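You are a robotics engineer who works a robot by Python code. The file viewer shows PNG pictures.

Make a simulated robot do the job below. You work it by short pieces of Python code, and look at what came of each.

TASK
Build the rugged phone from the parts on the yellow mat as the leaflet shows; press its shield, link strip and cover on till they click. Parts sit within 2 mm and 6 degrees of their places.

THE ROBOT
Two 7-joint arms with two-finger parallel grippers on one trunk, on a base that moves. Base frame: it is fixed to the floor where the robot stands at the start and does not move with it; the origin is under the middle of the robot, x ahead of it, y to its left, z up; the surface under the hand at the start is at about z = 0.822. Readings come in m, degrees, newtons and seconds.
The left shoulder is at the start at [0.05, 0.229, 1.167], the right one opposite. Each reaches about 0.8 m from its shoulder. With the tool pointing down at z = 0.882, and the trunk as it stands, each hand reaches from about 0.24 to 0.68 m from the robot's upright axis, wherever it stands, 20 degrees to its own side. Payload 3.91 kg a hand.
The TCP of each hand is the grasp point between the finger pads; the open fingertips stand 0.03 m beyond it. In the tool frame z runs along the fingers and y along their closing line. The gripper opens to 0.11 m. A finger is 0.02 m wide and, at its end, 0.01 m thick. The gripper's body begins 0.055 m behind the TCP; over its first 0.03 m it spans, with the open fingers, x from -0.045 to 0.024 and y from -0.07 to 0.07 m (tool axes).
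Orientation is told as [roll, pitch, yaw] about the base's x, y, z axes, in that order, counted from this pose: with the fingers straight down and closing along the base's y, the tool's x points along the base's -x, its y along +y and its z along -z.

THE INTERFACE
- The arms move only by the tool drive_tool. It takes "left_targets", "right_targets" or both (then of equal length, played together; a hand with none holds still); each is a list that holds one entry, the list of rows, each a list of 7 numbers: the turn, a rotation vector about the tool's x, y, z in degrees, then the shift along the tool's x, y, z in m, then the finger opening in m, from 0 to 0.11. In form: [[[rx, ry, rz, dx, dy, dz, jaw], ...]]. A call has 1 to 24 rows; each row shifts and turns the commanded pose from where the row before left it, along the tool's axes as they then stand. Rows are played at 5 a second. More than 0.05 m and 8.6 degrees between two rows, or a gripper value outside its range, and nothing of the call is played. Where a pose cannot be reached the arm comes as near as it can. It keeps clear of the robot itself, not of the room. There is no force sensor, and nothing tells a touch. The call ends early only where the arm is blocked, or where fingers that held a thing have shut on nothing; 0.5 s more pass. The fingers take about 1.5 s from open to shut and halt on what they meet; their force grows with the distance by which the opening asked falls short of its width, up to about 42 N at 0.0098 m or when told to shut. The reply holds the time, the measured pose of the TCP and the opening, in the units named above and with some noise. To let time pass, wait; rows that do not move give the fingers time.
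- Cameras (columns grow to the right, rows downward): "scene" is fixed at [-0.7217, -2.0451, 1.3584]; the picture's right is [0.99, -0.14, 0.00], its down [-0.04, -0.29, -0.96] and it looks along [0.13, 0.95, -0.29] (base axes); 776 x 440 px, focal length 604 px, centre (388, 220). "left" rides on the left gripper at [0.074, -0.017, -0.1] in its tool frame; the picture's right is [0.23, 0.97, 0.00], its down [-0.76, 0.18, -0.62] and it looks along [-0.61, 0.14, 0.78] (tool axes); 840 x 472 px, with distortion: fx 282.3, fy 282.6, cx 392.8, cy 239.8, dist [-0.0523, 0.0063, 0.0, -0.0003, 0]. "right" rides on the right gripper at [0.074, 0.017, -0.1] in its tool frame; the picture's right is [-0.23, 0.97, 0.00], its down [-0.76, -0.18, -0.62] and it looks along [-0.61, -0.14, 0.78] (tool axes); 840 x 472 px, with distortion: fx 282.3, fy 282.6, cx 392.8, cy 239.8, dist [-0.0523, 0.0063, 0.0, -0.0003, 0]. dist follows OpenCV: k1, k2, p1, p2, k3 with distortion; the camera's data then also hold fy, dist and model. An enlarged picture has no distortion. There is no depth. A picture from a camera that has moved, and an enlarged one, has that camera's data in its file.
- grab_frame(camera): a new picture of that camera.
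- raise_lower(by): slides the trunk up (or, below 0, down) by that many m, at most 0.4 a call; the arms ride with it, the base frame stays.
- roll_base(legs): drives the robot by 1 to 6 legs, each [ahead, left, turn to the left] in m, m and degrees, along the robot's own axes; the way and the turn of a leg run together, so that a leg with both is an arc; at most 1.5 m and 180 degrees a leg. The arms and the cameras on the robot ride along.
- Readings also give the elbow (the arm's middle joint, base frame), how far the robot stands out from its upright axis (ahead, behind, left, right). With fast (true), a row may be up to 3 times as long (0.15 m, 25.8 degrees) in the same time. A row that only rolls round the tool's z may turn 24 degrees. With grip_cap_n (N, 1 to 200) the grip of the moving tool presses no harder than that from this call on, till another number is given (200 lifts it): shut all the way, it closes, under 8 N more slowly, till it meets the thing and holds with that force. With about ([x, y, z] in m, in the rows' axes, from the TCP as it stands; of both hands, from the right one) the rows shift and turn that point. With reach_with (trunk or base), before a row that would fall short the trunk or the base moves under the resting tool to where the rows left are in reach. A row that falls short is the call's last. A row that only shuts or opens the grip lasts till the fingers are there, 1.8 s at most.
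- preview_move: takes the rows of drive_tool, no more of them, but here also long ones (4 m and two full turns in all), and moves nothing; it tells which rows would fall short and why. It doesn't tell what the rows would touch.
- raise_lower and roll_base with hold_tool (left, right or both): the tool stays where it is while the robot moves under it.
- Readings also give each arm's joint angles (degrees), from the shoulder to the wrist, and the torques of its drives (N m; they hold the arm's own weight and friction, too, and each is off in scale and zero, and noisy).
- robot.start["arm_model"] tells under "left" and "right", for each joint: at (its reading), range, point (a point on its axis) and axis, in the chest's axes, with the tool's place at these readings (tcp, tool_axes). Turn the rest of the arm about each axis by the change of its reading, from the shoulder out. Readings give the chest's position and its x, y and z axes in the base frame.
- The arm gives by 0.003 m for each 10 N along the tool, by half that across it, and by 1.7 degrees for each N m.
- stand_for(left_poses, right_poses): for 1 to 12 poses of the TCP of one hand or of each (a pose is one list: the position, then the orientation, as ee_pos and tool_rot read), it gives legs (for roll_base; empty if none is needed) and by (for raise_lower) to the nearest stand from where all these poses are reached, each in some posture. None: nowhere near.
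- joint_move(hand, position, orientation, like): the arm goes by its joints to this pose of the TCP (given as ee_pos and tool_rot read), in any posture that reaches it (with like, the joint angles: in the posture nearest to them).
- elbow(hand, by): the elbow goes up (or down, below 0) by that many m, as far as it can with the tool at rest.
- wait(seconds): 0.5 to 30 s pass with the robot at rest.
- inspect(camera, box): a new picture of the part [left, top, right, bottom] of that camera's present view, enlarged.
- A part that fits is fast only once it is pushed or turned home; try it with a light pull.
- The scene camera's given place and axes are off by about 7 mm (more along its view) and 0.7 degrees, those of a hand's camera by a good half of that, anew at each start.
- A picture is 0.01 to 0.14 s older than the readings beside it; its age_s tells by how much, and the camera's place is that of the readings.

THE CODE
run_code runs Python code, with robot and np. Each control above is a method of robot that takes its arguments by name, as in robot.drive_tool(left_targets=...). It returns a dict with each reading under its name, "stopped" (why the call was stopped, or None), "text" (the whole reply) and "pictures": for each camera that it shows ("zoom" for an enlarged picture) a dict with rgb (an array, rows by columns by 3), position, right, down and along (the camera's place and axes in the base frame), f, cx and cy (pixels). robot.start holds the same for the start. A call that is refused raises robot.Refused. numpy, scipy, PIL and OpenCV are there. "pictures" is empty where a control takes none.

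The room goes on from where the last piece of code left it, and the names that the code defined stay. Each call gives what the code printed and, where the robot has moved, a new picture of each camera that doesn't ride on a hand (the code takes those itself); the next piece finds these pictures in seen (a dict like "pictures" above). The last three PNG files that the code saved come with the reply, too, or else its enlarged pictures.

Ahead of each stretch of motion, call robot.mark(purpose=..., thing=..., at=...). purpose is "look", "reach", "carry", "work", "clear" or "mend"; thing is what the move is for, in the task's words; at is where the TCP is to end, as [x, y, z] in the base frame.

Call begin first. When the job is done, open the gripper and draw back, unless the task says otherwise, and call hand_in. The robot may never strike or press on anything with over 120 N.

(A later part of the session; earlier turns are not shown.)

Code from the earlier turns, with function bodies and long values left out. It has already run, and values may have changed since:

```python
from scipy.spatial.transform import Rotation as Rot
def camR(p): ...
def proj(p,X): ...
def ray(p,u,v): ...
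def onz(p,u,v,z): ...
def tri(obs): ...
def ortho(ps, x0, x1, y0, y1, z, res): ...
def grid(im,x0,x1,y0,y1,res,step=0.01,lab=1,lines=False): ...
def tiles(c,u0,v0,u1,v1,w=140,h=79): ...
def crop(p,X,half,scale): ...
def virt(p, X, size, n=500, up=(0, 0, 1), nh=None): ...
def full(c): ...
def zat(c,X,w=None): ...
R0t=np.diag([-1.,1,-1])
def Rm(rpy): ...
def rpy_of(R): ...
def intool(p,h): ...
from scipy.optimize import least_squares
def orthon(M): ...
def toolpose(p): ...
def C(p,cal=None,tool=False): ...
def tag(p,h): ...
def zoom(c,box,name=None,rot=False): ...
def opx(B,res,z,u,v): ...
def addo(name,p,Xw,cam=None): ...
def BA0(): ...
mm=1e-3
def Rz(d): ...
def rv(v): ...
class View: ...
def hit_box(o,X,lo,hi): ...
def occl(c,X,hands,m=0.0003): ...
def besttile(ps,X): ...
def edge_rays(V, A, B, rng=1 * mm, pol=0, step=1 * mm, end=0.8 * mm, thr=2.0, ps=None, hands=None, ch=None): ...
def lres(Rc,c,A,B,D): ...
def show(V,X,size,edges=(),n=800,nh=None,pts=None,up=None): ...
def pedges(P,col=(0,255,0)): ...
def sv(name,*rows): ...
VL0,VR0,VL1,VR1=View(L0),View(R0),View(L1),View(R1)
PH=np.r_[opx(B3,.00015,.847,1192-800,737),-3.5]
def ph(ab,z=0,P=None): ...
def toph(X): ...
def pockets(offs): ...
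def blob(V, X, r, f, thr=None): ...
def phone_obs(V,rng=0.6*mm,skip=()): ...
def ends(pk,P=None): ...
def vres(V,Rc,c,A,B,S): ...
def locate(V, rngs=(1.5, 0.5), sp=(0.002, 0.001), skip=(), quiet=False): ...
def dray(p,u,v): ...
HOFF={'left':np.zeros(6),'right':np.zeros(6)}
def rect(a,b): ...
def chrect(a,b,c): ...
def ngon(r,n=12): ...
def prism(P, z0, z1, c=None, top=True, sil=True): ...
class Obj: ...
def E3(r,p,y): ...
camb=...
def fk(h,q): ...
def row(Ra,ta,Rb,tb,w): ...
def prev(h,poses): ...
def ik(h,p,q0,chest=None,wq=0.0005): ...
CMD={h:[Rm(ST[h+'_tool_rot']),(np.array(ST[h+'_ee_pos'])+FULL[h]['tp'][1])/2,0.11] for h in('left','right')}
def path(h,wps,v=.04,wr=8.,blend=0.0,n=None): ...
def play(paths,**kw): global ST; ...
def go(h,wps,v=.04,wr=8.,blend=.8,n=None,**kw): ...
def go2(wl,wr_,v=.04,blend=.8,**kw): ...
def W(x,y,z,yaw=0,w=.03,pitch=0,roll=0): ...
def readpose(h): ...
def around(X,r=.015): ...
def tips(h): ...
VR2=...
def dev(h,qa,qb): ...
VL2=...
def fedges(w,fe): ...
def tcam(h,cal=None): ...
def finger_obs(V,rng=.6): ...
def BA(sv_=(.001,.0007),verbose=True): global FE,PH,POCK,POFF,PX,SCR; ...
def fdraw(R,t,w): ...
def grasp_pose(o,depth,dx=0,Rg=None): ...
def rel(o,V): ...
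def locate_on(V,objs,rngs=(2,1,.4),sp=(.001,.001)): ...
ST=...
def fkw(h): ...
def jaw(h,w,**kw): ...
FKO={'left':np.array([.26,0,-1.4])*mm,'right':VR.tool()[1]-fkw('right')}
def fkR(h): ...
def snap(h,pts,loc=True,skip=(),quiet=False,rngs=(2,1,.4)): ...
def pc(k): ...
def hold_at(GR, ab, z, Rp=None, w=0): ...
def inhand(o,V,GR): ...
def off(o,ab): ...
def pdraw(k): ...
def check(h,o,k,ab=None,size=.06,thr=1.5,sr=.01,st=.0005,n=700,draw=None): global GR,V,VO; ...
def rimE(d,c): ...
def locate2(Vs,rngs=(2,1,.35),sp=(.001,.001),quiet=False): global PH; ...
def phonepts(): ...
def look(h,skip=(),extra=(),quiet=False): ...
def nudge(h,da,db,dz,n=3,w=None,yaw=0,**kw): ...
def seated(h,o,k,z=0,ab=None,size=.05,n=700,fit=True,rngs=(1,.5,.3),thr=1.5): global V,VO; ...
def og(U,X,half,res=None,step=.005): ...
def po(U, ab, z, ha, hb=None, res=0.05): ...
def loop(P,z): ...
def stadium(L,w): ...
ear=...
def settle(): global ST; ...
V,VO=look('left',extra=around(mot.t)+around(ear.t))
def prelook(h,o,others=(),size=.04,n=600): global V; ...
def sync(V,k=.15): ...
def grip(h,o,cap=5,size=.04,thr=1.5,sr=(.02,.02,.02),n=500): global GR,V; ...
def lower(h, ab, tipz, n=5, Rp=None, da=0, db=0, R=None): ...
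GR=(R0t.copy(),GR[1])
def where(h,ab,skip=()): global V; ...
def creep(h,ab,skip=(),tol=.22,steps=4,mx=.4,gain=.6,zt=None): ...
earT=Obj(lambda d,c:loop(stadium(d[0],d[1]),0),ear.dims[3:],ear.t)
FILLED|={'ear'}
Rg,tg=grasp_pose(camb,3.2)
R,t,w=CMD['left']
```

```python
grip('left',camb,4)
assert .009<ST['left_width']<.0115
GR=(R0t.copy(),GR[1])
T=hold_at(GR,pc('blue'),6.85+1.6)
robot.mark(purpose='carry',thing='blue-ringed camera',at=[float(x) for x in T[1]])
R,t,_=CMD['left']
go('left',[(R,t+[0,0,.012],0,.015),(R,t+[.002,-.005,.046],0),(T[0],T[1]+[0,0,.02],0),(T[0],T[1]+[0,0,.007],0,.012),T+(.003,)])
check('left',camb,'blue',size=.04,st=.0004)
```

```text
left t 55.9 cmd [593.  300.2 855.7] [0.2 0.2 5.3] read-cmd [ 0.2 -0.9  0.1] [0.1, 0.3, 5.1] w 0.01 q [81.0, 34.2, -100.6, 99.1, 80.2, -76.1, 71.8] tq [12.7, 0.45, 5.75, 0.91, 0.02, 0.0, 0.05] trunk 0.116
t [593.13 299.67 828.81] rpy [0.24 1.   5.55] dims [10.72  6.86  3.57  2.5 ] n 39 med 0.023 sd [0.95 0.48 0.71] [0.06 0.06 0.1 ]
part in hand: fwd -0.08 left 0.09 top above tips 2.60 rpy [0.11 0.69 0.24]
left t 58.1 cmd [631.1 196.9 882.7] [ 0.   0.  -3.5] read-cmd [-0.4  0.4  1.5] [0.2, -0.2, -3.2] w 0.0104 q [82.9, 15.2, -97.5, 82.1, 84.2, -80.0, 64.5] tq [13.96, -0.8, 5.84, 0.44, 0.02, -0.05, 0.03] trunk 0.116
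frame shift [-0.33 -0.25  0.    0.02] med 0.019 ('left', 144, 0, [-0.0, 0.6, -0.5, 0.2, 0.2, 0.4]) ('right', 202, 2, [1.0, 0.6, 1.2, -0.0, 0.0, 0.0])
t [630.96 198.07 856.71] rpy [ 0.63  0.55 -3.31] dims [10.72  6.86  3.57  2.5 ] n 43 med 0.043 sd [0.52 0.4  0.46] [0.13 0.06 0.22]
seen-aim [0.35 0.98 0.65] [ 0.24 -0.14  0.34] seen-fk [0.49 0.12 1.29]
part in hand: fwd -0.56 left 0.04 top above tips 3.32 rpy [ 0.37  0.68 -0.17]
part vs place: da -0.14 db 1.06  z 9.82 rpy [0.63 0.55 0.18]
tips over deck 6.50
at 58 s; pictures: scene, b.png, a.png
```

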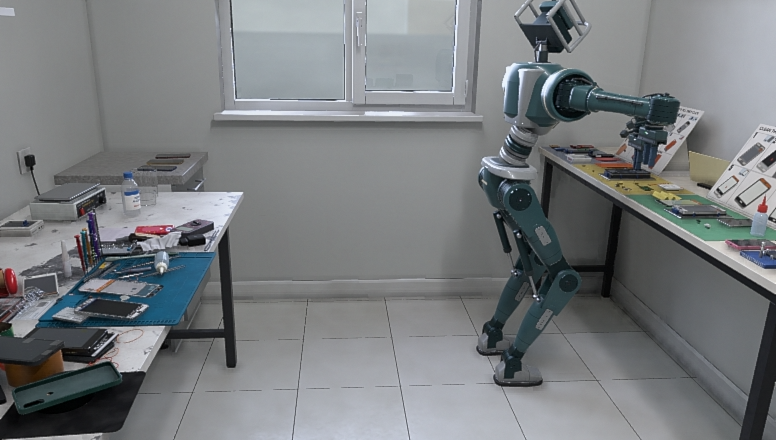

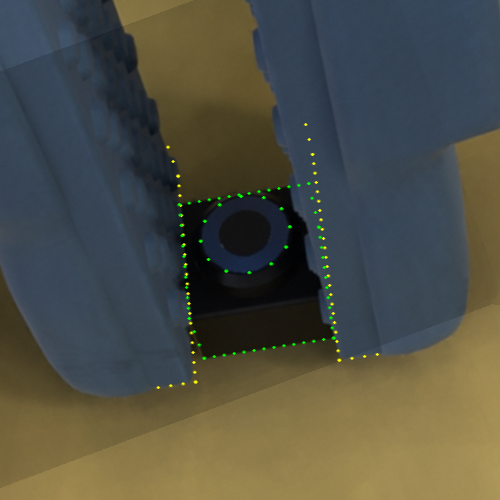

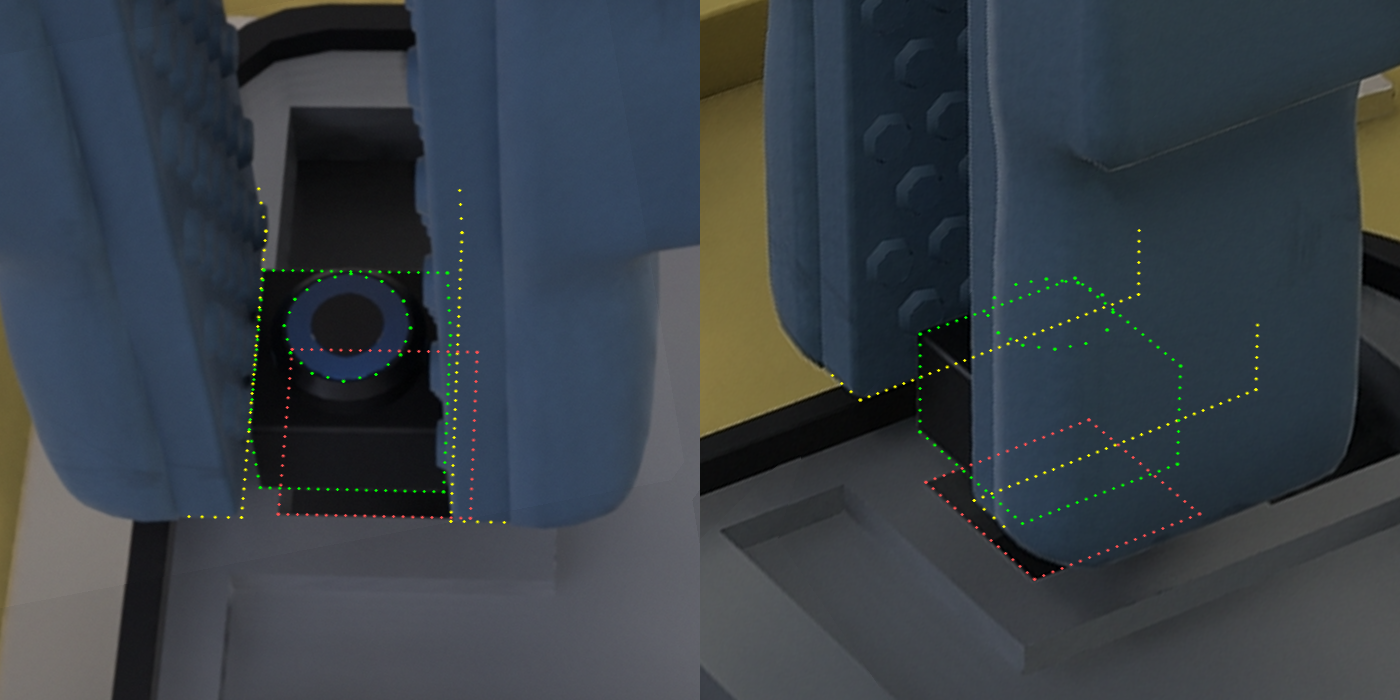

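```python
nudge('left',.3,-.4,-1.2,n=2); print(where('left',pc('blue'),['blue']))
e=creep('left',pc('blue'),['blue'],tol=.33,steps=3)
inhand(camb,V,GR); sv('a.png',[show(V,camb.t,.04,pdraw('blue')+camb.draw(V),500)])
```

```text
left t 58.7 cmd [631.4 196.6 881.6] [ 0.  -0.  -3.4] read-cmd [-0.  -0.7  0.2] [0.2, -0.2, -3.2] w 0.0104 q [82.8, 14.9, -97.5, 81.9, 84.1, -79.9, 64.6] tq [13.84, -0.62, 5.72, 0.41, -0.06, 0.06, 0.07] trunk 0.116
[-0.2433 -0.4842  5.1057]
left t 59.2 cmd [631.4 196.9 881.6] [ 0.  -0.  -3.4] read-cmd [ 0.5  1.  -0.5] [0.2, -0.2, -3.2] w 0.0104 q [82.7, 15.1, -97.6, 81.9, 84.0, -79.8, 64.5] tq [13.82, -0.06, 6.0, 0.93, -0.04, 0.08, 0.04] trunk 0.116
step [0.   0.29] -> [-0.24  0.35  4.09]
left t 59.7 cmd [631.4 196.7 881.6] [ 0.  -0.  -3.4] read-cmd [-0.1 -0.6 -0.4] [0.2, -0.2, -3.2] w 0.0104 q [82.6, 14.9, -97.5, 81.8, 84.0, -79.8, 64.6] tq [13.94, -0.55, 5.87, 0.25, -0.06, -0.05, 0.09] trunk 0.116
step [ 0.   -0.21] -> [-0.3  -0.46  3.97]
left t 60.0 cmd [631.6 197.  881.6] [ 0.  -0.  -3.4] read-cmd [-0.3 -0.9 -0.4] [0.2, -0.2, -3.2] w 0.0104 q [82.6, 14.9, -97.5, 81.8, 83.9, -79.8, 64.6] tq [13.99, -0.93, 5.89, 0.6, 0.01, 0.01, 0.02] trunk 0.116
step [0.18 0.27] -> [-0.3  -0.52  3.9 ]
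at 60 s; pictures: scene, a.png
```

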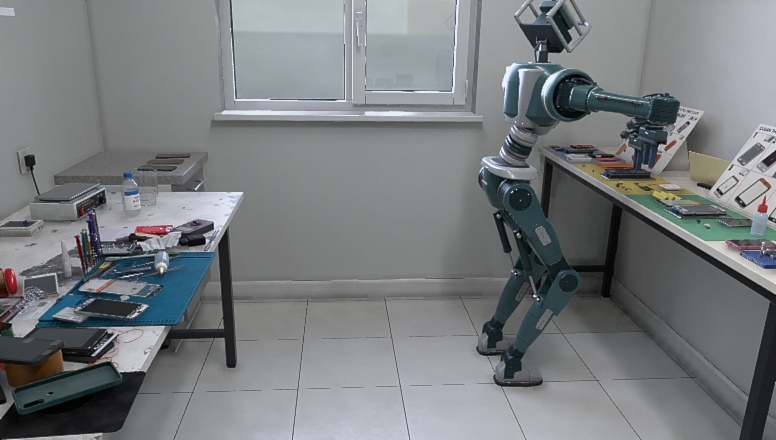

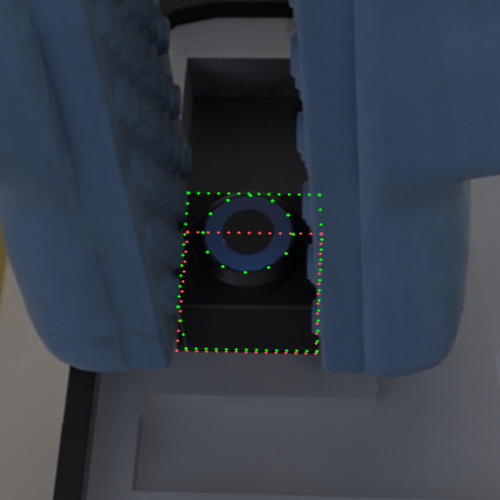

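```python
nudge('left',.2,.15,0,n=1); print(where('left',pc('blue'),['blue']))
inhand(camb,V,GR); sv('a.png',[show(V,camb.t,.04,pdraw('blue')+camb.draw(V),400)])
```

```text
left t 60.3 cmd [631.8 197.1 881.6] [ 0.  -0.  -3.4] read-cmd [-0.6 -1.1 -0.4] [0.2, -0.2, -3.2] w 0.0104 q [82.6, 14.9, -97.5, 81.8, 83.9, -79.8, 64.6] tq [14.06, -0.66, 5.86, 0.5, 0.0, -0.02, 0.08] trunk 0.116
[-0.3534 -0.6057  3.8905]
at 60 s; pictures: scene, a.png
```

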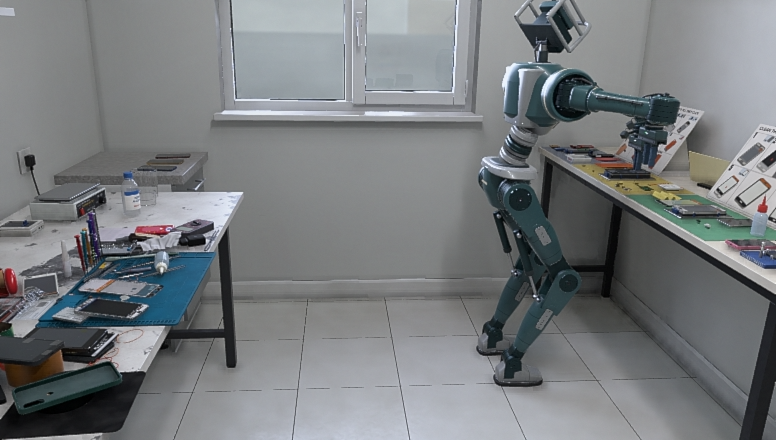

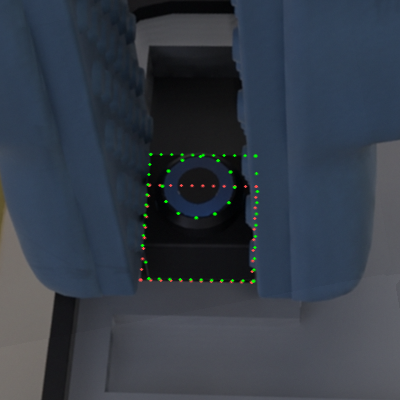

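```python
nudge('left',.0,.25,.3,n=1)
check('left',camb,'blue',size=.04,st=.0002,n=500)
```

```text
left t 60.7 cmd [631.9 197.4 881.9] [ 0.  -0.  -3.4] read-cmd [ 0.2 -0.8 -1.1] [0.2, -0.2, -3.2] w 0.0104 q [82.6, 14.9, -97.5, 81.6, 84.0, -79.8, 64.3] tq [13.93, 0.2, 6.12, 0.35, 0.06, 0.04, -0.01] trunk 0.116
frame shift [-0.34 -0.26  0.    0.05] med 0.02 ('left', 145, 0, [0.6, 0.1, -2.0, 0.2, 0.6, -0.1]) ('right', 196, 2, [0.9, 0.6, 1.4, 0.0, -0.0, 0.0])
t [631.74 197.22 854.11] rpy [ 0.57  0.99 -3.16] dims [10.72  6.86  3.57  2.5 ] n 45 med 0.023 sd [0.49 0.39 0.45] [0.08 0.05 0.13]
seen-aim [ 0.42 -0.28 -1.2 ] [ 0.13 -0.12  0.32] seen-fk [0.47 0.67 0.99]
part in hand: fwd -0.60 left 0.03 top above tips 3.38 rpy [ 0.4   1.11 -0.05]
part vs place: da 0.71 db 0.24  z 7.22 rpy [0.57 0.99 0.31]
tips over deck 3.85
at 61 s; pictures: scene, a.png
```

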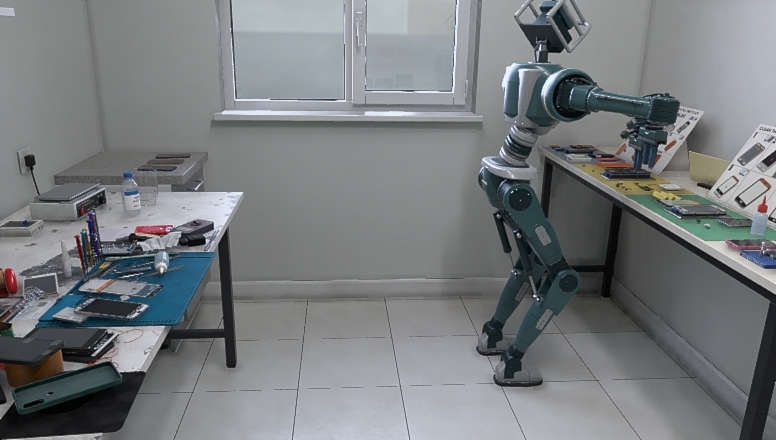

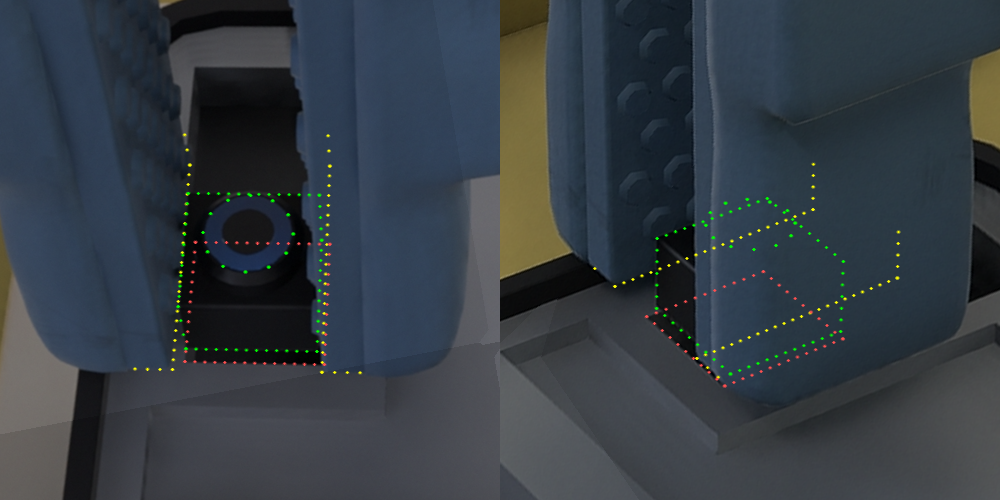

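```python
def bottom_at(H,ab,z,roll=0,pitch=0,yaw=0):
    Rp=E3(roll,pitch,yaw); o=Rp@[0,0,H]
    return hold_at(GR,np.array(ab)+o[:2],z+o[2],Rp)
c=pc('blue')
go('left',[bottom_at(6.86,c+[.8,.4],.3,2.5,-2.7)+(.0005,),bottom_at(6.86,c+[.7,.3],-.6,2.5,-2.7)+(.0005,),bottom_at(6.86,c+[-1.1,-.9],-.8,2.5,-2.7)+(.0005,)],n=10,blend=0)
check('left',camb,'blue',size=.04,st=.0004,sr=.03,n=700)
```

```text
left t 62.9 cmd [628.3 195.  879.5] [ 2.1 -3.8 -3.5] read-cmd [ 1.1 -0.8 -0.6] [2.1, -3.7, -3.4] w 0.0104 q [83.2, 14.7, -98.9, 84.7, 80.1, -79.5, 68.4] tq [13.18, -2.44, 5.91, 1.35, 0.63, 0.27, 0.11] trunk 0.116
frame shift [-0.34 -0.28  0.   -0.  ] med 0.02 ('left', 146, 0, [0.0, 0.8, -0.2, 0.6, 0.4, 0.1]) ('right', 194, 2, [1.1, 0.7, 1.1, -0.0, 0.0, 0.0])
t [630.32 196.47 853.44] rpy [ 3.24 -4.17 -1.42] dims [10.72  6.86  3.57  2.5 ] n 44 med 0.028 sd [1.04 0.52 0.84] [0.15 0.08 0.22]
seen-aim [0.92 0.53 0.17] [0.   0.18 0.18] seen-fk [1.08 0.7  1.05]
part in hand: fwd -0.62 left 0.06 top above tips 3.73 rpy [ 1.27 -0.47  1.86]
part vs place: da -0.69 db -0.52  z 6.56 rpy [ 3.24 -4.17  2.09]
tips over deck 2.88
at 63 s; pictures: scene, a.png
```

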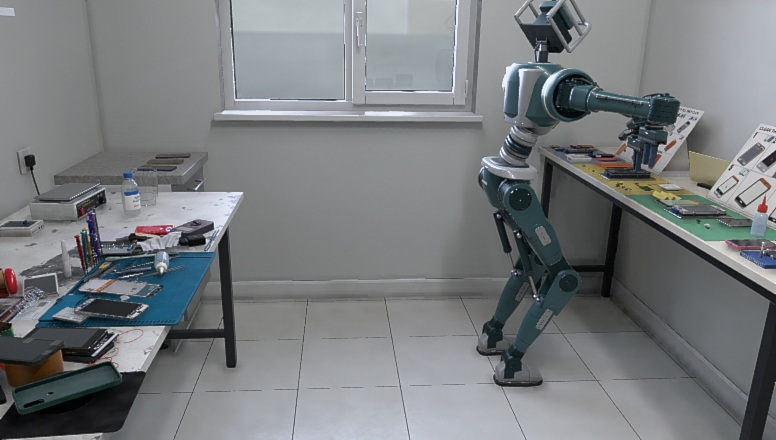

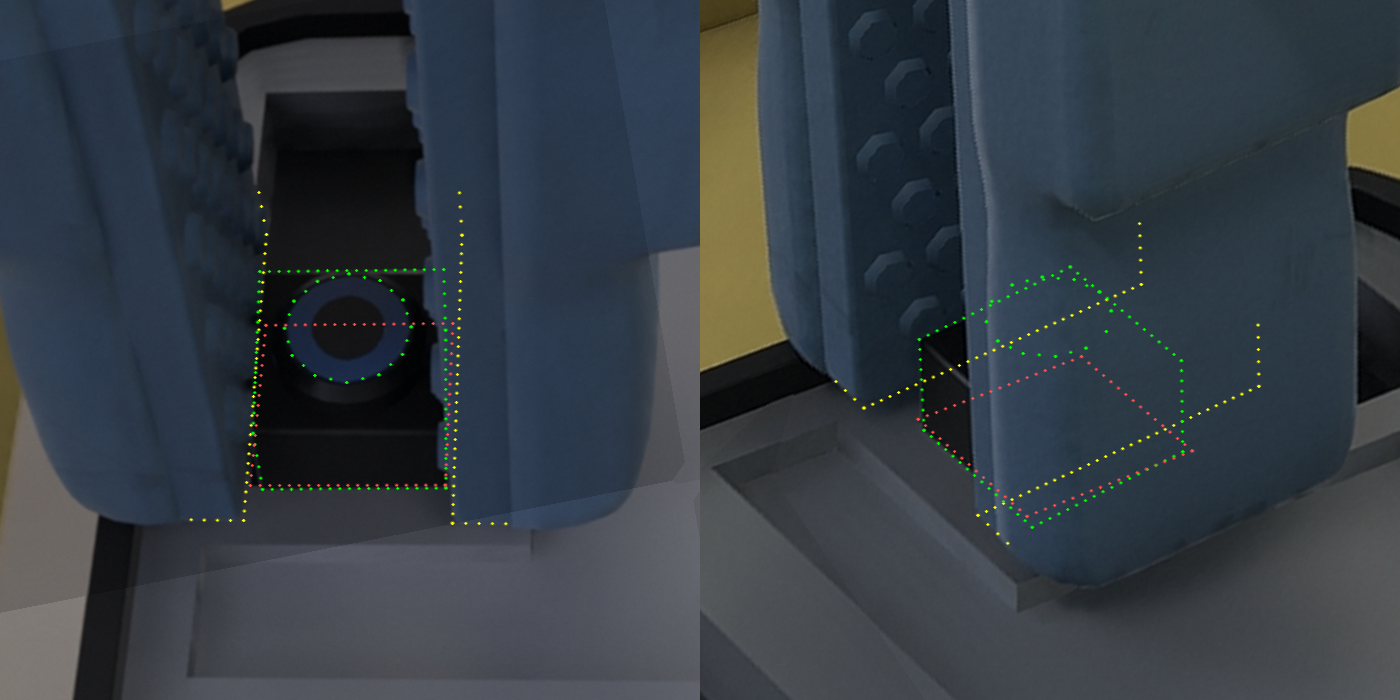

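```python
GR=(R0t.copy(),GR[1])
go('left',[bottom_at(6.86,c+[-.45,-.35],-.9,.5,-.7)],n=4,blend=0)
jaw('left',.016)
cambT=Obj(lambda d,c:loop(ngon(d[0]),0),[3.57],camb.t)
seated('left',cambT,'blue',z=3.4,size=.04,rngs=(1.3,.6,.3))
```

```text
left t 64.2 cmd [630.8 196.3 879.1] [ 0.5 -0.7 -3.5] read-cmd [ 0.2 -0.4  0.5] [0.5, -0.6, -3.7] w 0.0104 q [82.4, 14.8, -97.5, 82.0, 83.2, -79.9, 64.6] tq [12.6, -1.81, 6.06, 1.15, 0.44, 0.62, 0.03] trunk 0.116
left t 64.7 cmd [630.8 196.3 879.1] [ 0.5 -0.7 -3.5] read-cmd [-0.1 -2.1 -0.2] [0.5, -0.5, -3.7] w 0.0155 q [82.4, 14.6, -97.5, 81.9, 83.2, -79.9, 64.6] tq [13.11, -1.03, 5.09, 0.53, 0.03, 0.11, 0.05] trunk 0.116
frame shift [-0.31 -0.25  0.   -0.05] med 0.02 ('left', 162, 0, [0.6, 0.2, -0.6, -0.4, 0.1, -0.2]) ('right', 185, 2, [1.0, 0.7, 1.2, -0.0, 0.0, 0.0])
seen-aim [-0.26 -1.43  0.25] [ 0.    0.18 -0.1 ] seen-fk [-0.02  0.45  0.84]
t [630.98 196.86 850.23] rpy [-0.04 -0.12 -3.56] dims [3.57] n 17 med 0.009 sd [1.44 1.4  1.72] [0.45 0.08 0.74]
part vs place: da -0.10 db -0.09  z 3.34 rpy [-0.04 -0.12 -0.  ]
at 65 s; pictures: scene, a.png
```

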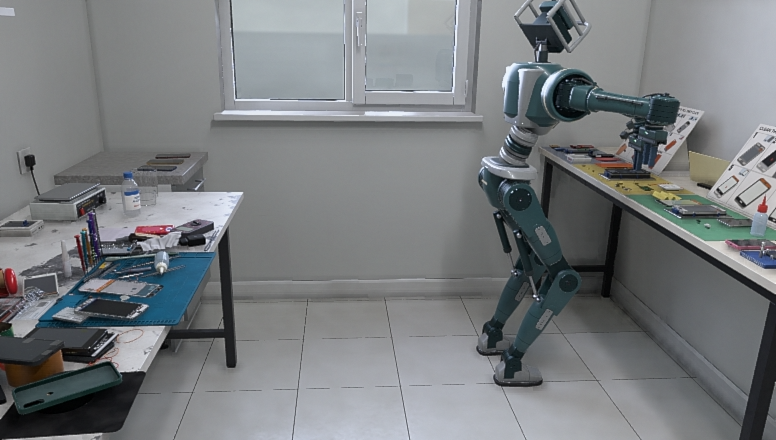

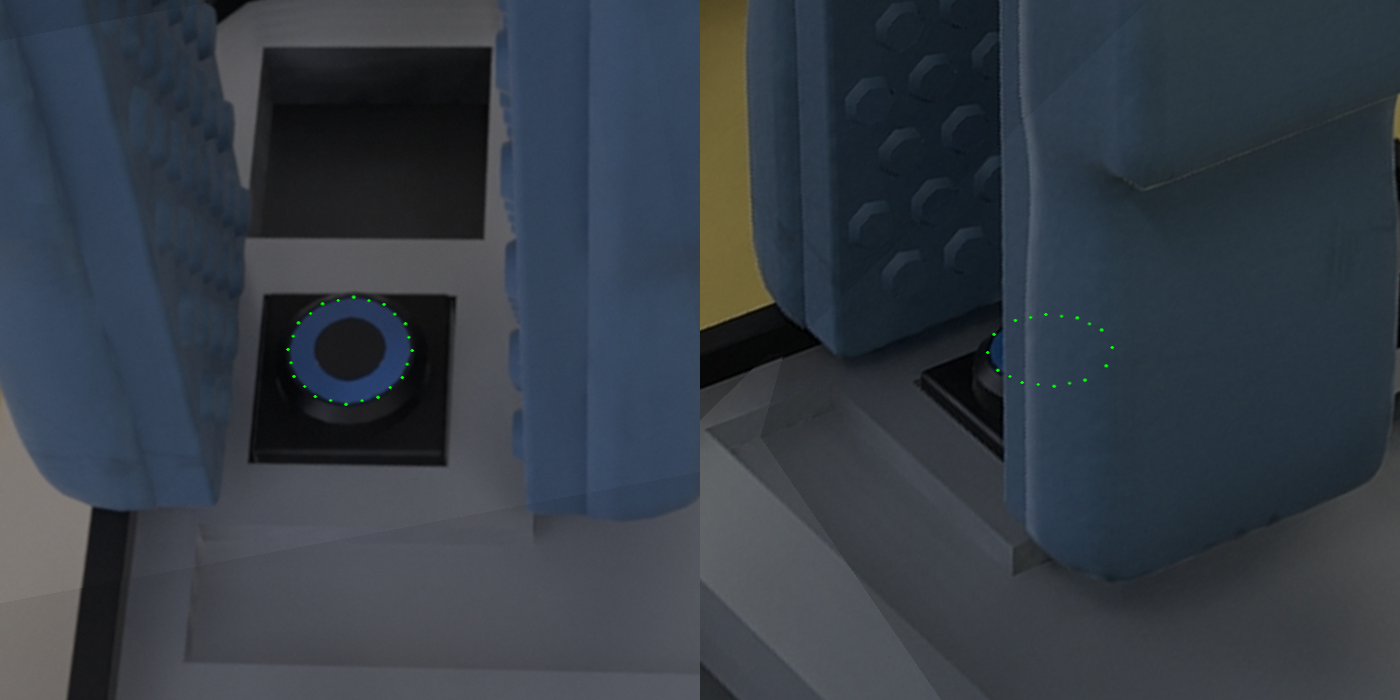

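```python
FILLED|={'blue'}
camg=Obj(lambda d,c:loop(ngon(d[2]),d[3])+loop(ngon(d[4]),d[3])+prism(rect(d[0],d[0]),-d[1],0,c,sil=False),[13.8,7.7,4.35,2.5,2.6],[.4630,.033,.8293],Rz(-2.5))
camg.fit([VR1,VR0,VL0,VR2],(.6,.4,.3),sr=(1e-4,1e-4,.05),sd=.3)
Bq=(.44,.58,-.06,.06)
sv('a.png',[grid(ortho(U.pics(),*Bq,.8285,.00014),*Bq,.00014,.005,lab=2) for U in(VR1,VR2)])
sv('b.png',[camg.show(U,.03,400) for U in(VR1,VR0,VL0,VR2)])
```

```text
t [463.23  32.67 828.57] rpy [ 0.   -0.   -3.39] dims [13.89  7.7   4.58  2.82  2.73] n 280 med 0.045 sd [0.01 0.01 0.15] [0.01 0.01 0.04]
at 65 s; pictures: a.png, b.png
```

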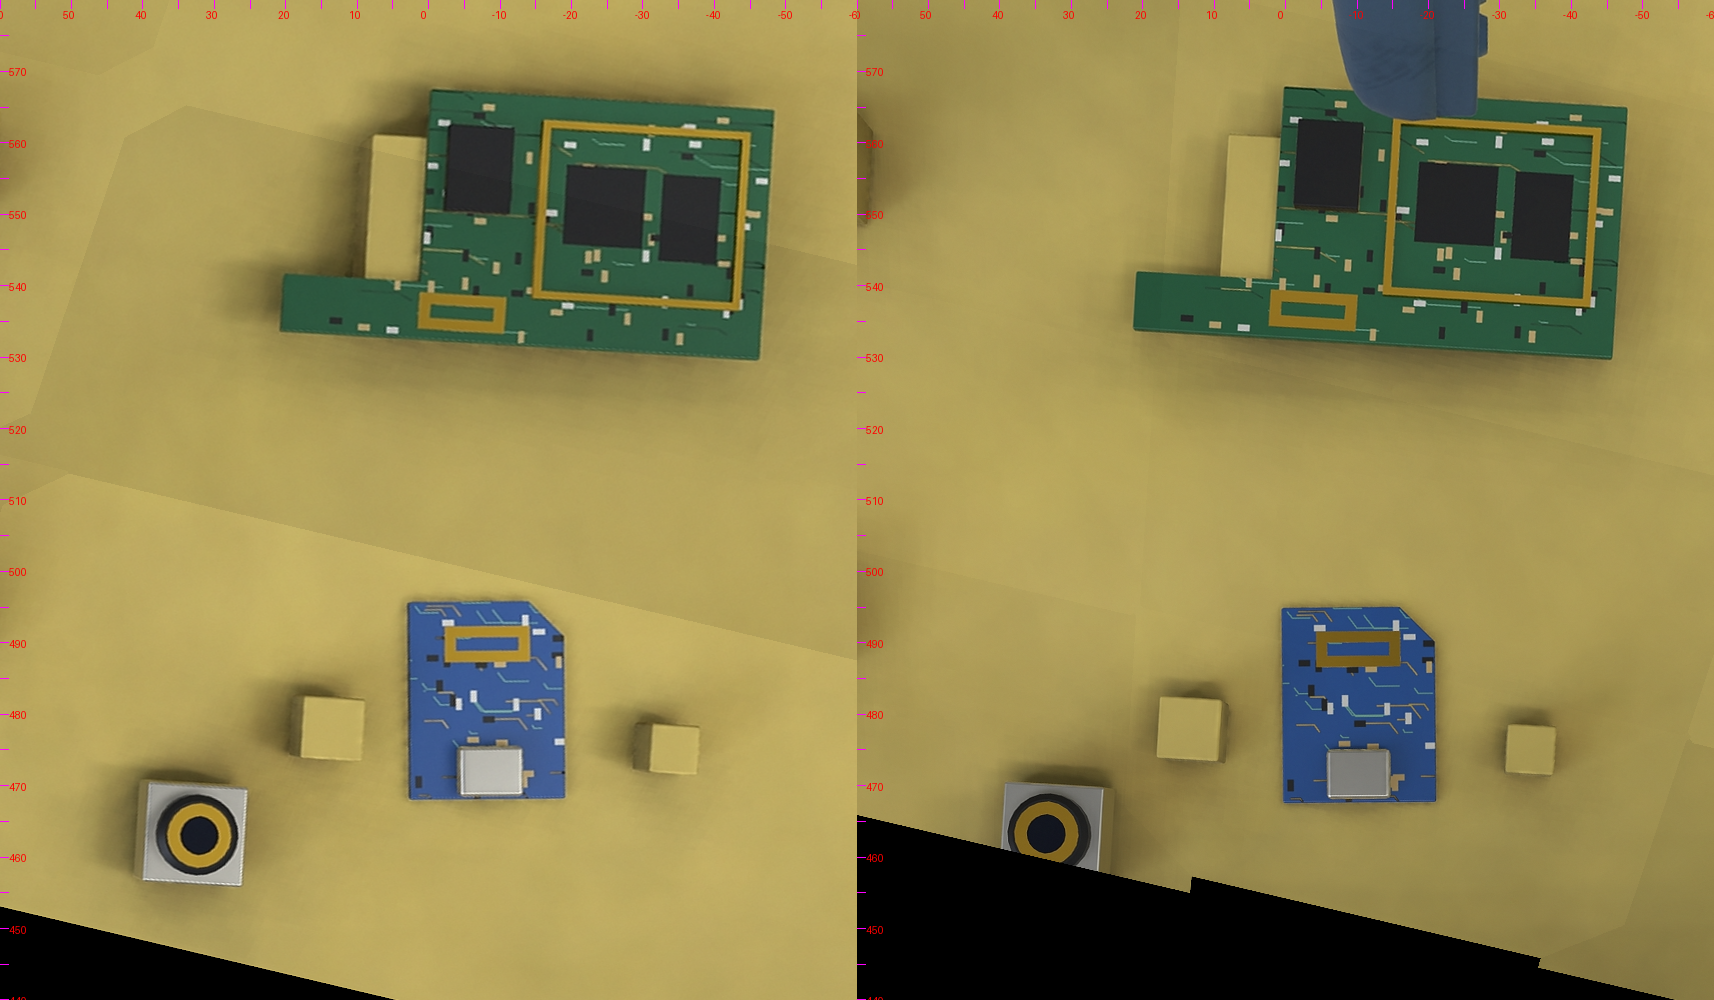

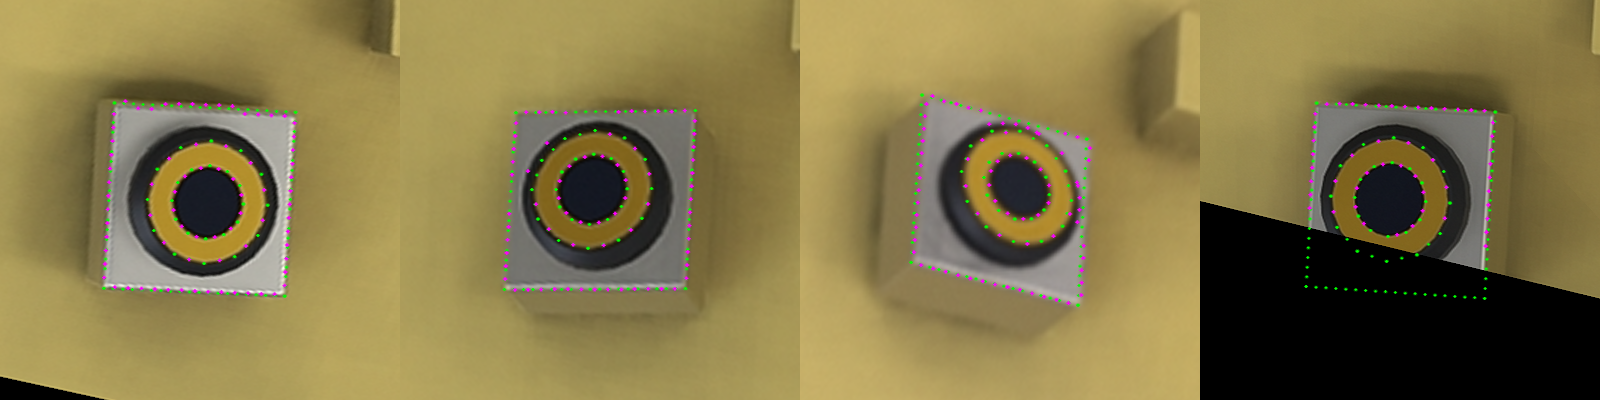

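```python
camg.dims[1]=7.0
R,t=VO.tool(); CMD['right']=[rv(Rot.from_matrix(R@CMD['right'][0].T).as_rotvec()*.6)@CMD['right'][0],(t+CMD['right'][1])/2,.026]
Rg,tg=grasp_pose(camg,2.8,dx=-2.5)
robot.mark(purpose='reach',thing='gold-ringed camera',at=[float(x) for x in tg])
R,t,w=CMD['left']
go2([(R,t+[0,0,.016],w,.02),W(.56,.395,.95,-5,.04)],[(Rg,tg+[0,0,.03],.022),(Rg,tg+[0,0,.009],.022,.012)])
V,VO=look('right',extra=around(camg.t)+around((.482,-.009,.823),.03)+around((.548,-.02,.829),.035)+around((.635,.28,.83),.02)+around((.69,.265,.824),.02)); sync(V,.4); sync(VO)
VR3,VL5=V,VO
locate_on(V,[camg],(1.2,.7,.35)); rel(camg,V); print(V.tool()[1]-CMD['right'][1])
R,t=V.tool(); sv('a.png',[show(V,camg.t,.06,fdraw(R,t,V.w)+camg.draw(V),840,472)],[V.full['rgb'][::-1,::-1],VO.full['rgb'][::-1,::-1]])
```

```text
left t 66.8 cmd [560. 395. 950.] [ 0.  0. -5.] read-cmd [-0.6 -1.6 -0.9] [0.1, -0.2, -5.4] w 0.0387 q [91.3, 55.1, -96.6, 115.2, 88.2, -84.7, 54.7] tq [10.65, -0.4, 5.84, 0.16, 0.01, -0.13, 0.09] trunk 0.116
right t 66.8 cmd [460.7  32.8 864.8] [ 0.  -0.  -3.4] read-cmd [ 1.9  1.5 -2.3] [-0.1, -0.2, -3.4] w 0.0229 q [74.3, 44.4, -98.3, 128.8, -111.2, 82.5, -89.7] tq [9.47, 0.3, 6.97, 2.02, -0.25, 0.14, 0.07] trunk 0.116
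frame shift [-0.31 -0.25  0.   -0.03] med 0.014 ('right', 32, 1, [0.4, -0.0, 1.0, -0.3, -0.0, 0.4]) ('left', 228, 2, [-0.1, 1.1, 0.0, -0.0, 0.0, -0.0])
seen-aim [ 1.08  1.17 -1.41] [-0.22 -0.07 -0.  ] seen-fk [-0.28  0.54 -0.32]
seen-aim [-0.63 -0.59 -0.15] [ 0.08 -0.14 -0.19] seen-fk [ 0.7   0.02 -0.99]
Traceback (most recent call last):
  File "code68", line 10, in <module>
    locate_on(V,[camg],(1.2,.7,.35)); rel(camg,V); print(V.tool()[1]-CMD['right'][1])
    ~~~~~~~~~^^^^^^^^^^^^^^^^^^^^^^^
  File "code29", line 19, in locate_on
    s=least_squares(lambda d:np.r_[lres(*V.cam(None,d),a,b,D)/(.1*mm),vres(V,*V.cam(None,d),A0,B0,S),(d-HOFF[V.h])[:3]/sp[0],d[3:]/sp[1]],V.d,x_scale=.001,loss='soft_l1' if g>.7 else 'cauchy'); V.d=s.x
  File "code29", line 19, in <lambda>
    s=least_squares(lambda d:np.r_[lres(*V.cam(None,d),a,b,D)/(.1*mm),vres(V,*V.cam(None,d),A0,B0,S),(d-HOFF[V.h])[:3]/sp[0],d[3:]/sp[1]],V.d,x_scale=.001,loss='soft_l1' if g>.7 else 'cauchy'); V.d=s.x
                                                                      ~~~~^^^^^^^^^^^^^^^^^^^^^^^^^^
  File "code15", line 51, in vres
    j=np.array([e[0] for e in V.pe]); D=np.array([e[1] for e in V.pe]); r+=list(lres(Rc,c,A[j],B[j],D)/(.1*mm))
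                                                                                          ~^^^
IndexError: arrays used as indices must be of integer (or boolean) type
at 67 s; pictures: scene, 1263_zoom.png, 1264_zoom.png, 1265_zoom.png
```

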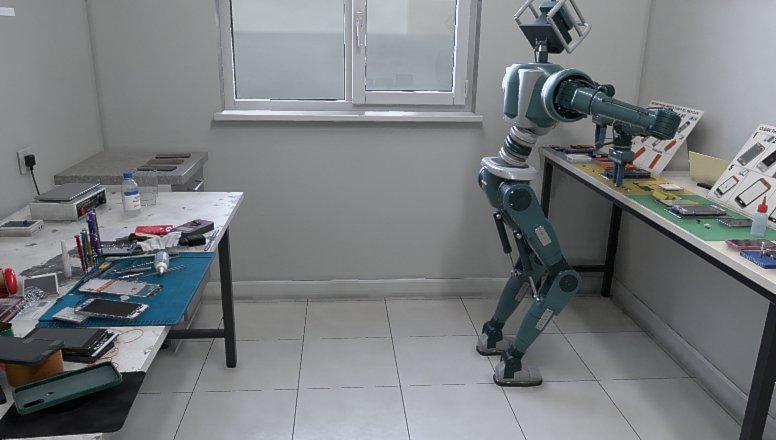

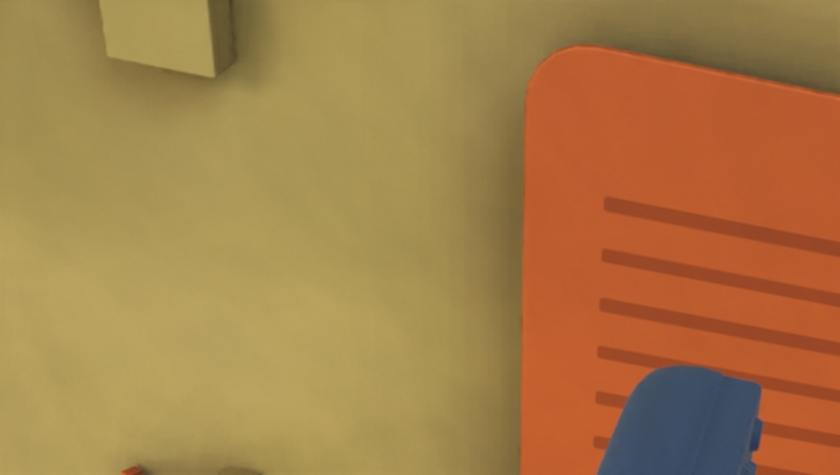

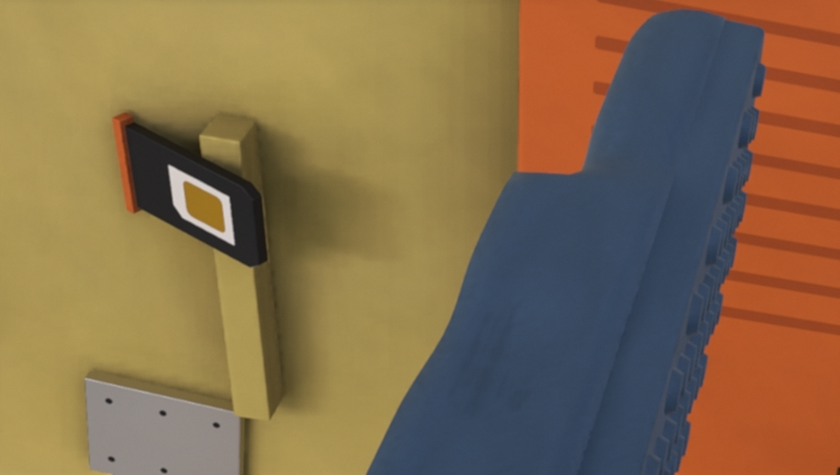

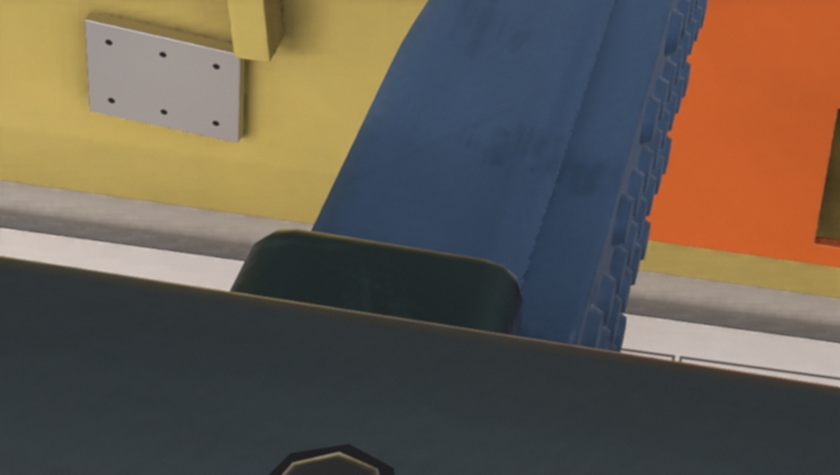

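```python
def locate_on(V,objs,rngs=(2,1,.4),sp=(.001,.0015)):
    for g in rngs:
        ob=[]
        for o in objs:
            A,B,ok=o.edges(V.cam()[1]); ps=V.pics()
            for a,b,k in zip(A,B,ok):
                if k: ob+=[(a,b,d) for d in edge_rays(V,a,b,g*mm,ps=ps,thr=2)]
        a,b,D=[np.array(x) for x in zip(*ob)]
        s=least_squares(lambda d:np.r_[lres(*V.cam(None,d),a,b,D)/(.07*mm),(d-HOFF[V.h])[:3]/sp[0],d[3:]/sp[1]],V.d,x_scale=.001,loss='soft_l1' if g>.7 else 'cauchy',f_scale=1.5); V.d=s.x
    print('on objs n',len(D),'med',round(np.median(abs(s.fun))*.07,3),'d',np.round(V.d*1000,2))
camg.fit([VR3,VR1,VR0,VL0,VR2],(.8,.4,.3),sr=(1e-4,1e-4,.05),sd=.3); rel(camg,VR3)
sub=Obj(lambda d,c:prism(chrect(*d[:3]),-d[3],0,c,top=False),[27.8,21.8,4.9,1.2],[.4815,-.0090,.823],Rz(0.3))
sub.fit([VR3,VR1,VR0,VL0,VR2],(1.2,.6,.3),sr=(1e-4,1e-4,.05),sd=.3)
def Lshape(a,b,a2,b2): return np.array([[-a/2,b/2],[-a/2,-b/2],[a/2,-b/2],[a/2,-b/2+b2],[-a/2+a2,-b/2+b2],[-a/2+a2,b/2]])
main=Obj(lambda d,c:prism(Lshape(*d[:4]),-d[4],0,c,top=False),[34.8,67,7.8,48,1.2],[.5492,-.014,.8292],Rz(-3.4))
main.fit([VR3,VR1,VR0,VR2,VL1],(1.2,.6,.3),sr=(.01,.01,.05),sd=.3)
sv('a.png',[sub.show(U,.045,450) for U in(VR3,VR2,VR1,VL0)],[main.show(U,.09,450) for U in(VR3,VR2,VR1,VL1)])
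R,t=V.tool(); sv('b.png',[show(V,camg.t,.06,fdraw(R,t,V.w)+camg.draw(V),840,472)],[V.full['rgb'][::-1,::-1],VO.full['rgb'][::-1,::-1]])
```

```text
t [463.22  32.65 828.61] rpy [ 0.   -0.   -3.36] dims [13.87  7.    4.58  2.79  2.73] n 344 med 0.057 sd [0.01 0.01 0.15] [0.01 0.01 0.04]
part in hand: fwd 1.43 left -1.12 top above tips -4.76 rpy [0.22 0.08 0.03]
t [481.84  -9.95 823.06] rpy [-0.    0.    0.47] dims [27.99 21.97  5.    0.98] n 276 med 0.049 sd [0.01 0.01 0.08] [0.01 0.02 0.05]
t [548.84 -13.4  830.09] rpy [ 0.12 -0.2  -3.44] dims [34.92 66.84  8.05 47.87  0.8 ] n 323 med 0.044 sd [0.09 0.16 0.04] [0.02 0.02 0.06]
at 67 s; pictures: a.png, b.png
```

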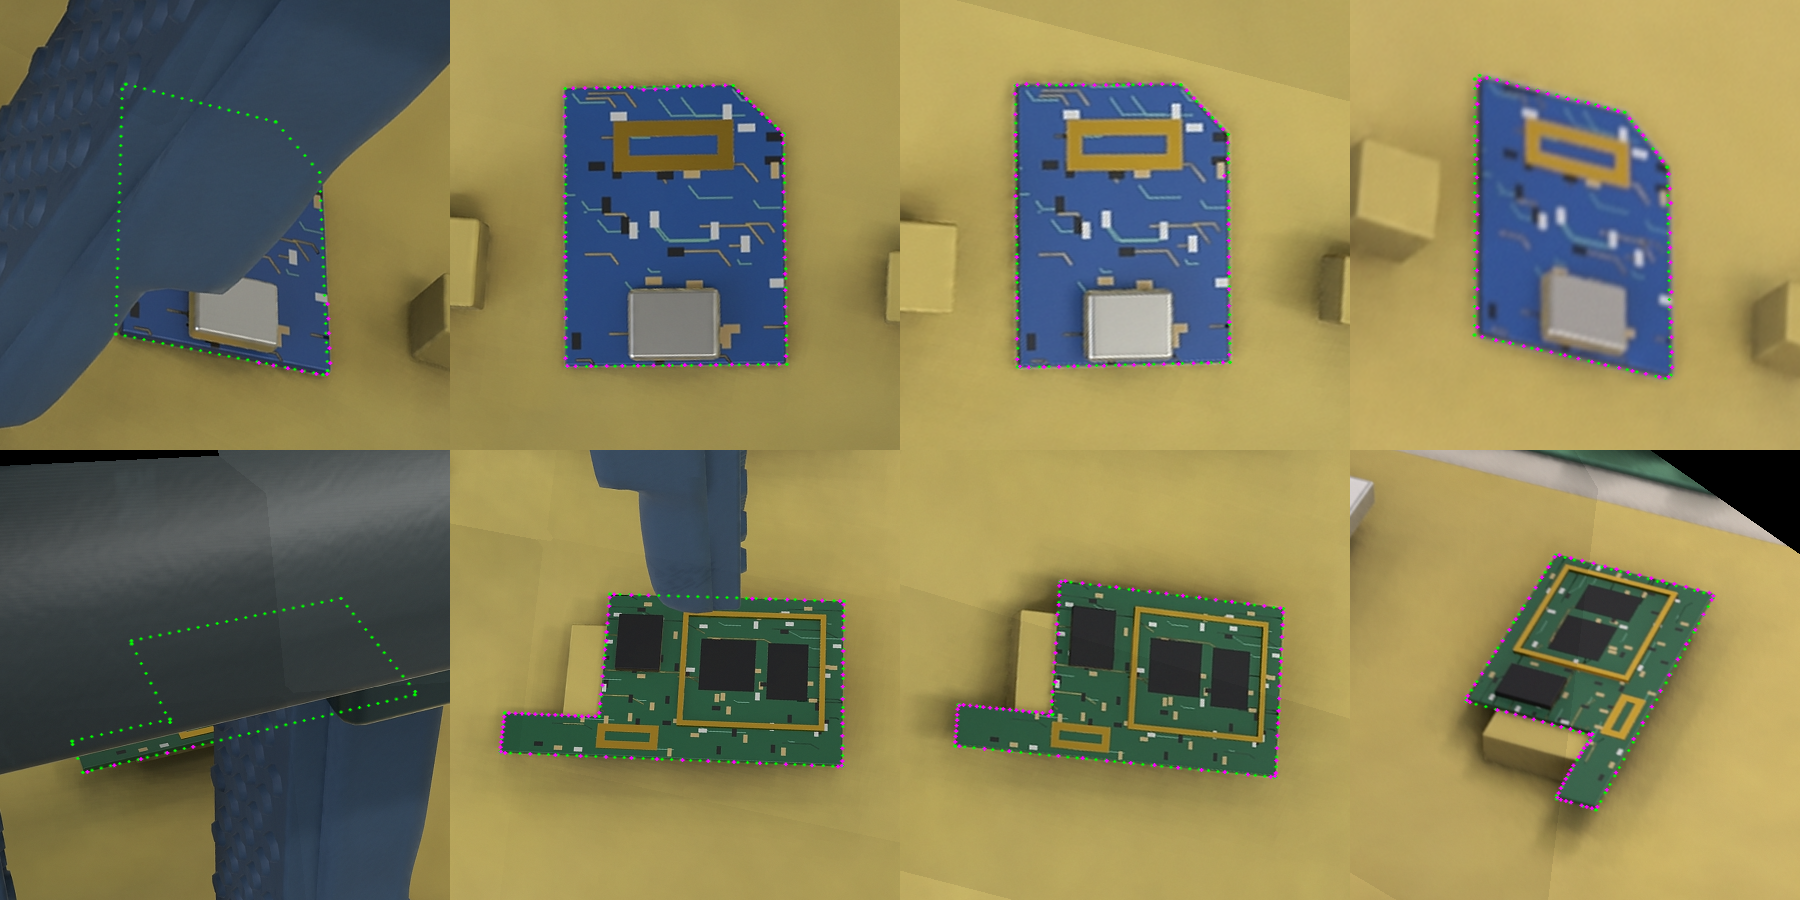

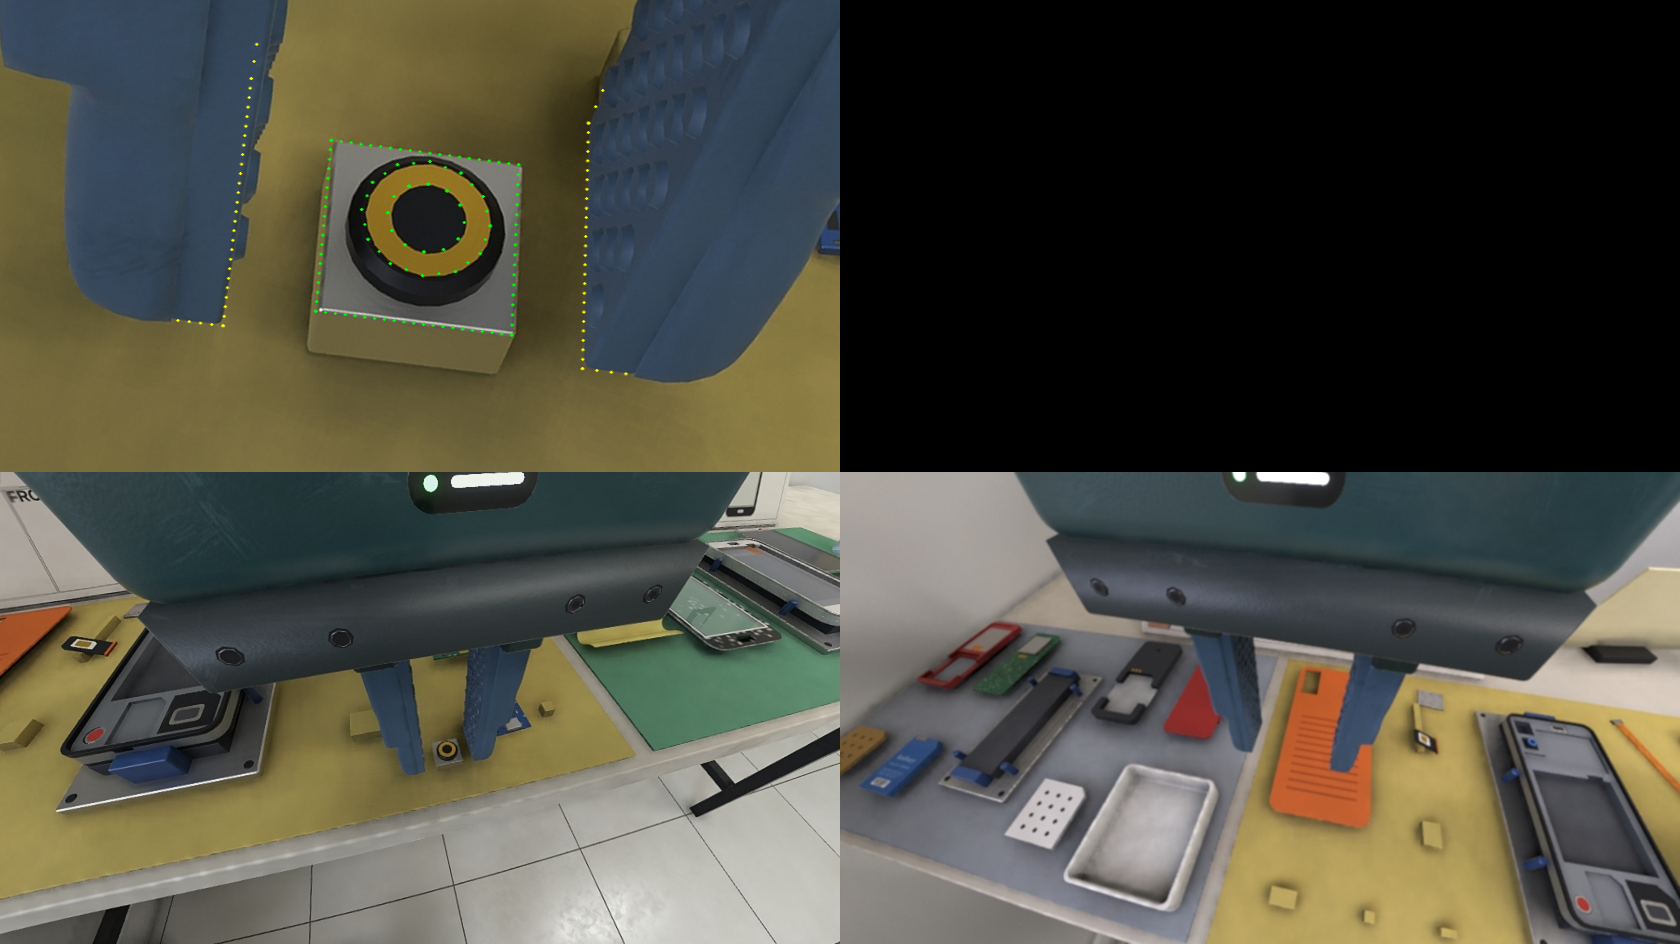

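```python
def prelook2(h,o,size=.05,n=600,extra=()):
    global V
    V=snap(h,tips(h)+around(o.t,size/2)+list(extra)+phonepts(),loc=False); V.filled=set(FILLED)
    locate2([V,VO]); sync(V,.25)
    if len(V.pe)>20: FKO[h]=.5*FKO[h]+.5*(V.tool()[1]-fkw(h))
    o.fit([V],(1,.5,.3),sr=(1e-4,1e-4,.01),st=(.001,.001,1e-5),thr=2); g=rel(o,V)
    R,t=V.tool(); print('tips z',(t+R[:,2]*.03)[2]); sv('a.png',[show(V,o.t,size,fdraw(R,t,V.w)+o.draw(V),n)]); return g
Rg,tg=grasp_pose(camg,2.6,dx=-2.5)
go('right',[(Rg,tg,.022)],n=4)
g=prelook2('right',camg)
```

```text
right t 67.9 cmd [460.7  32.8 856. ] [ 0.  -0.  -3.4] read-cmd [ 0.8 -0.7 -1.6] [-0.1, -0.2, -3.4] w 0.0229 q [73.4, 44.5, -98.9, 128.4, -112.4, 81.9, -89.9] tq [8.86, -0.26, 6.61, 2.1, -0.33, -0.02, 0.0] trunk 0.116
frame shift [-0.32 -0.26  0.   -0.03] med 0.014 ('right', 30, 1, [0.3, 0.2, 1.0, -0.5, -0.1, 0.4]) ('left', 228, 2, [-0.1, 1.1, 0.0, -0.0, -0.0, -0.0])
seen-aim [-0.01 -0.22 -0.03] [-0.29 -0.14 -0.1 ] seen-fk [-0.39  0.49 -0.23]
t [463.1   32.46 828.61] rpy [ 0.   -0.   -3.68] dims [13.87  7.    4.58  2.79  2.73] n 87 med 0.065 sd [0.01 0.01 0.3 ] [0.03 0.03 0.01]
part in hand: fwd 2.31 left 0.17 top above tips 2.63 rpy [ 0.28  0.16 -0.21]
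tips z 0.8259729656378787
at 68 s; pictures: scene, a.png
```

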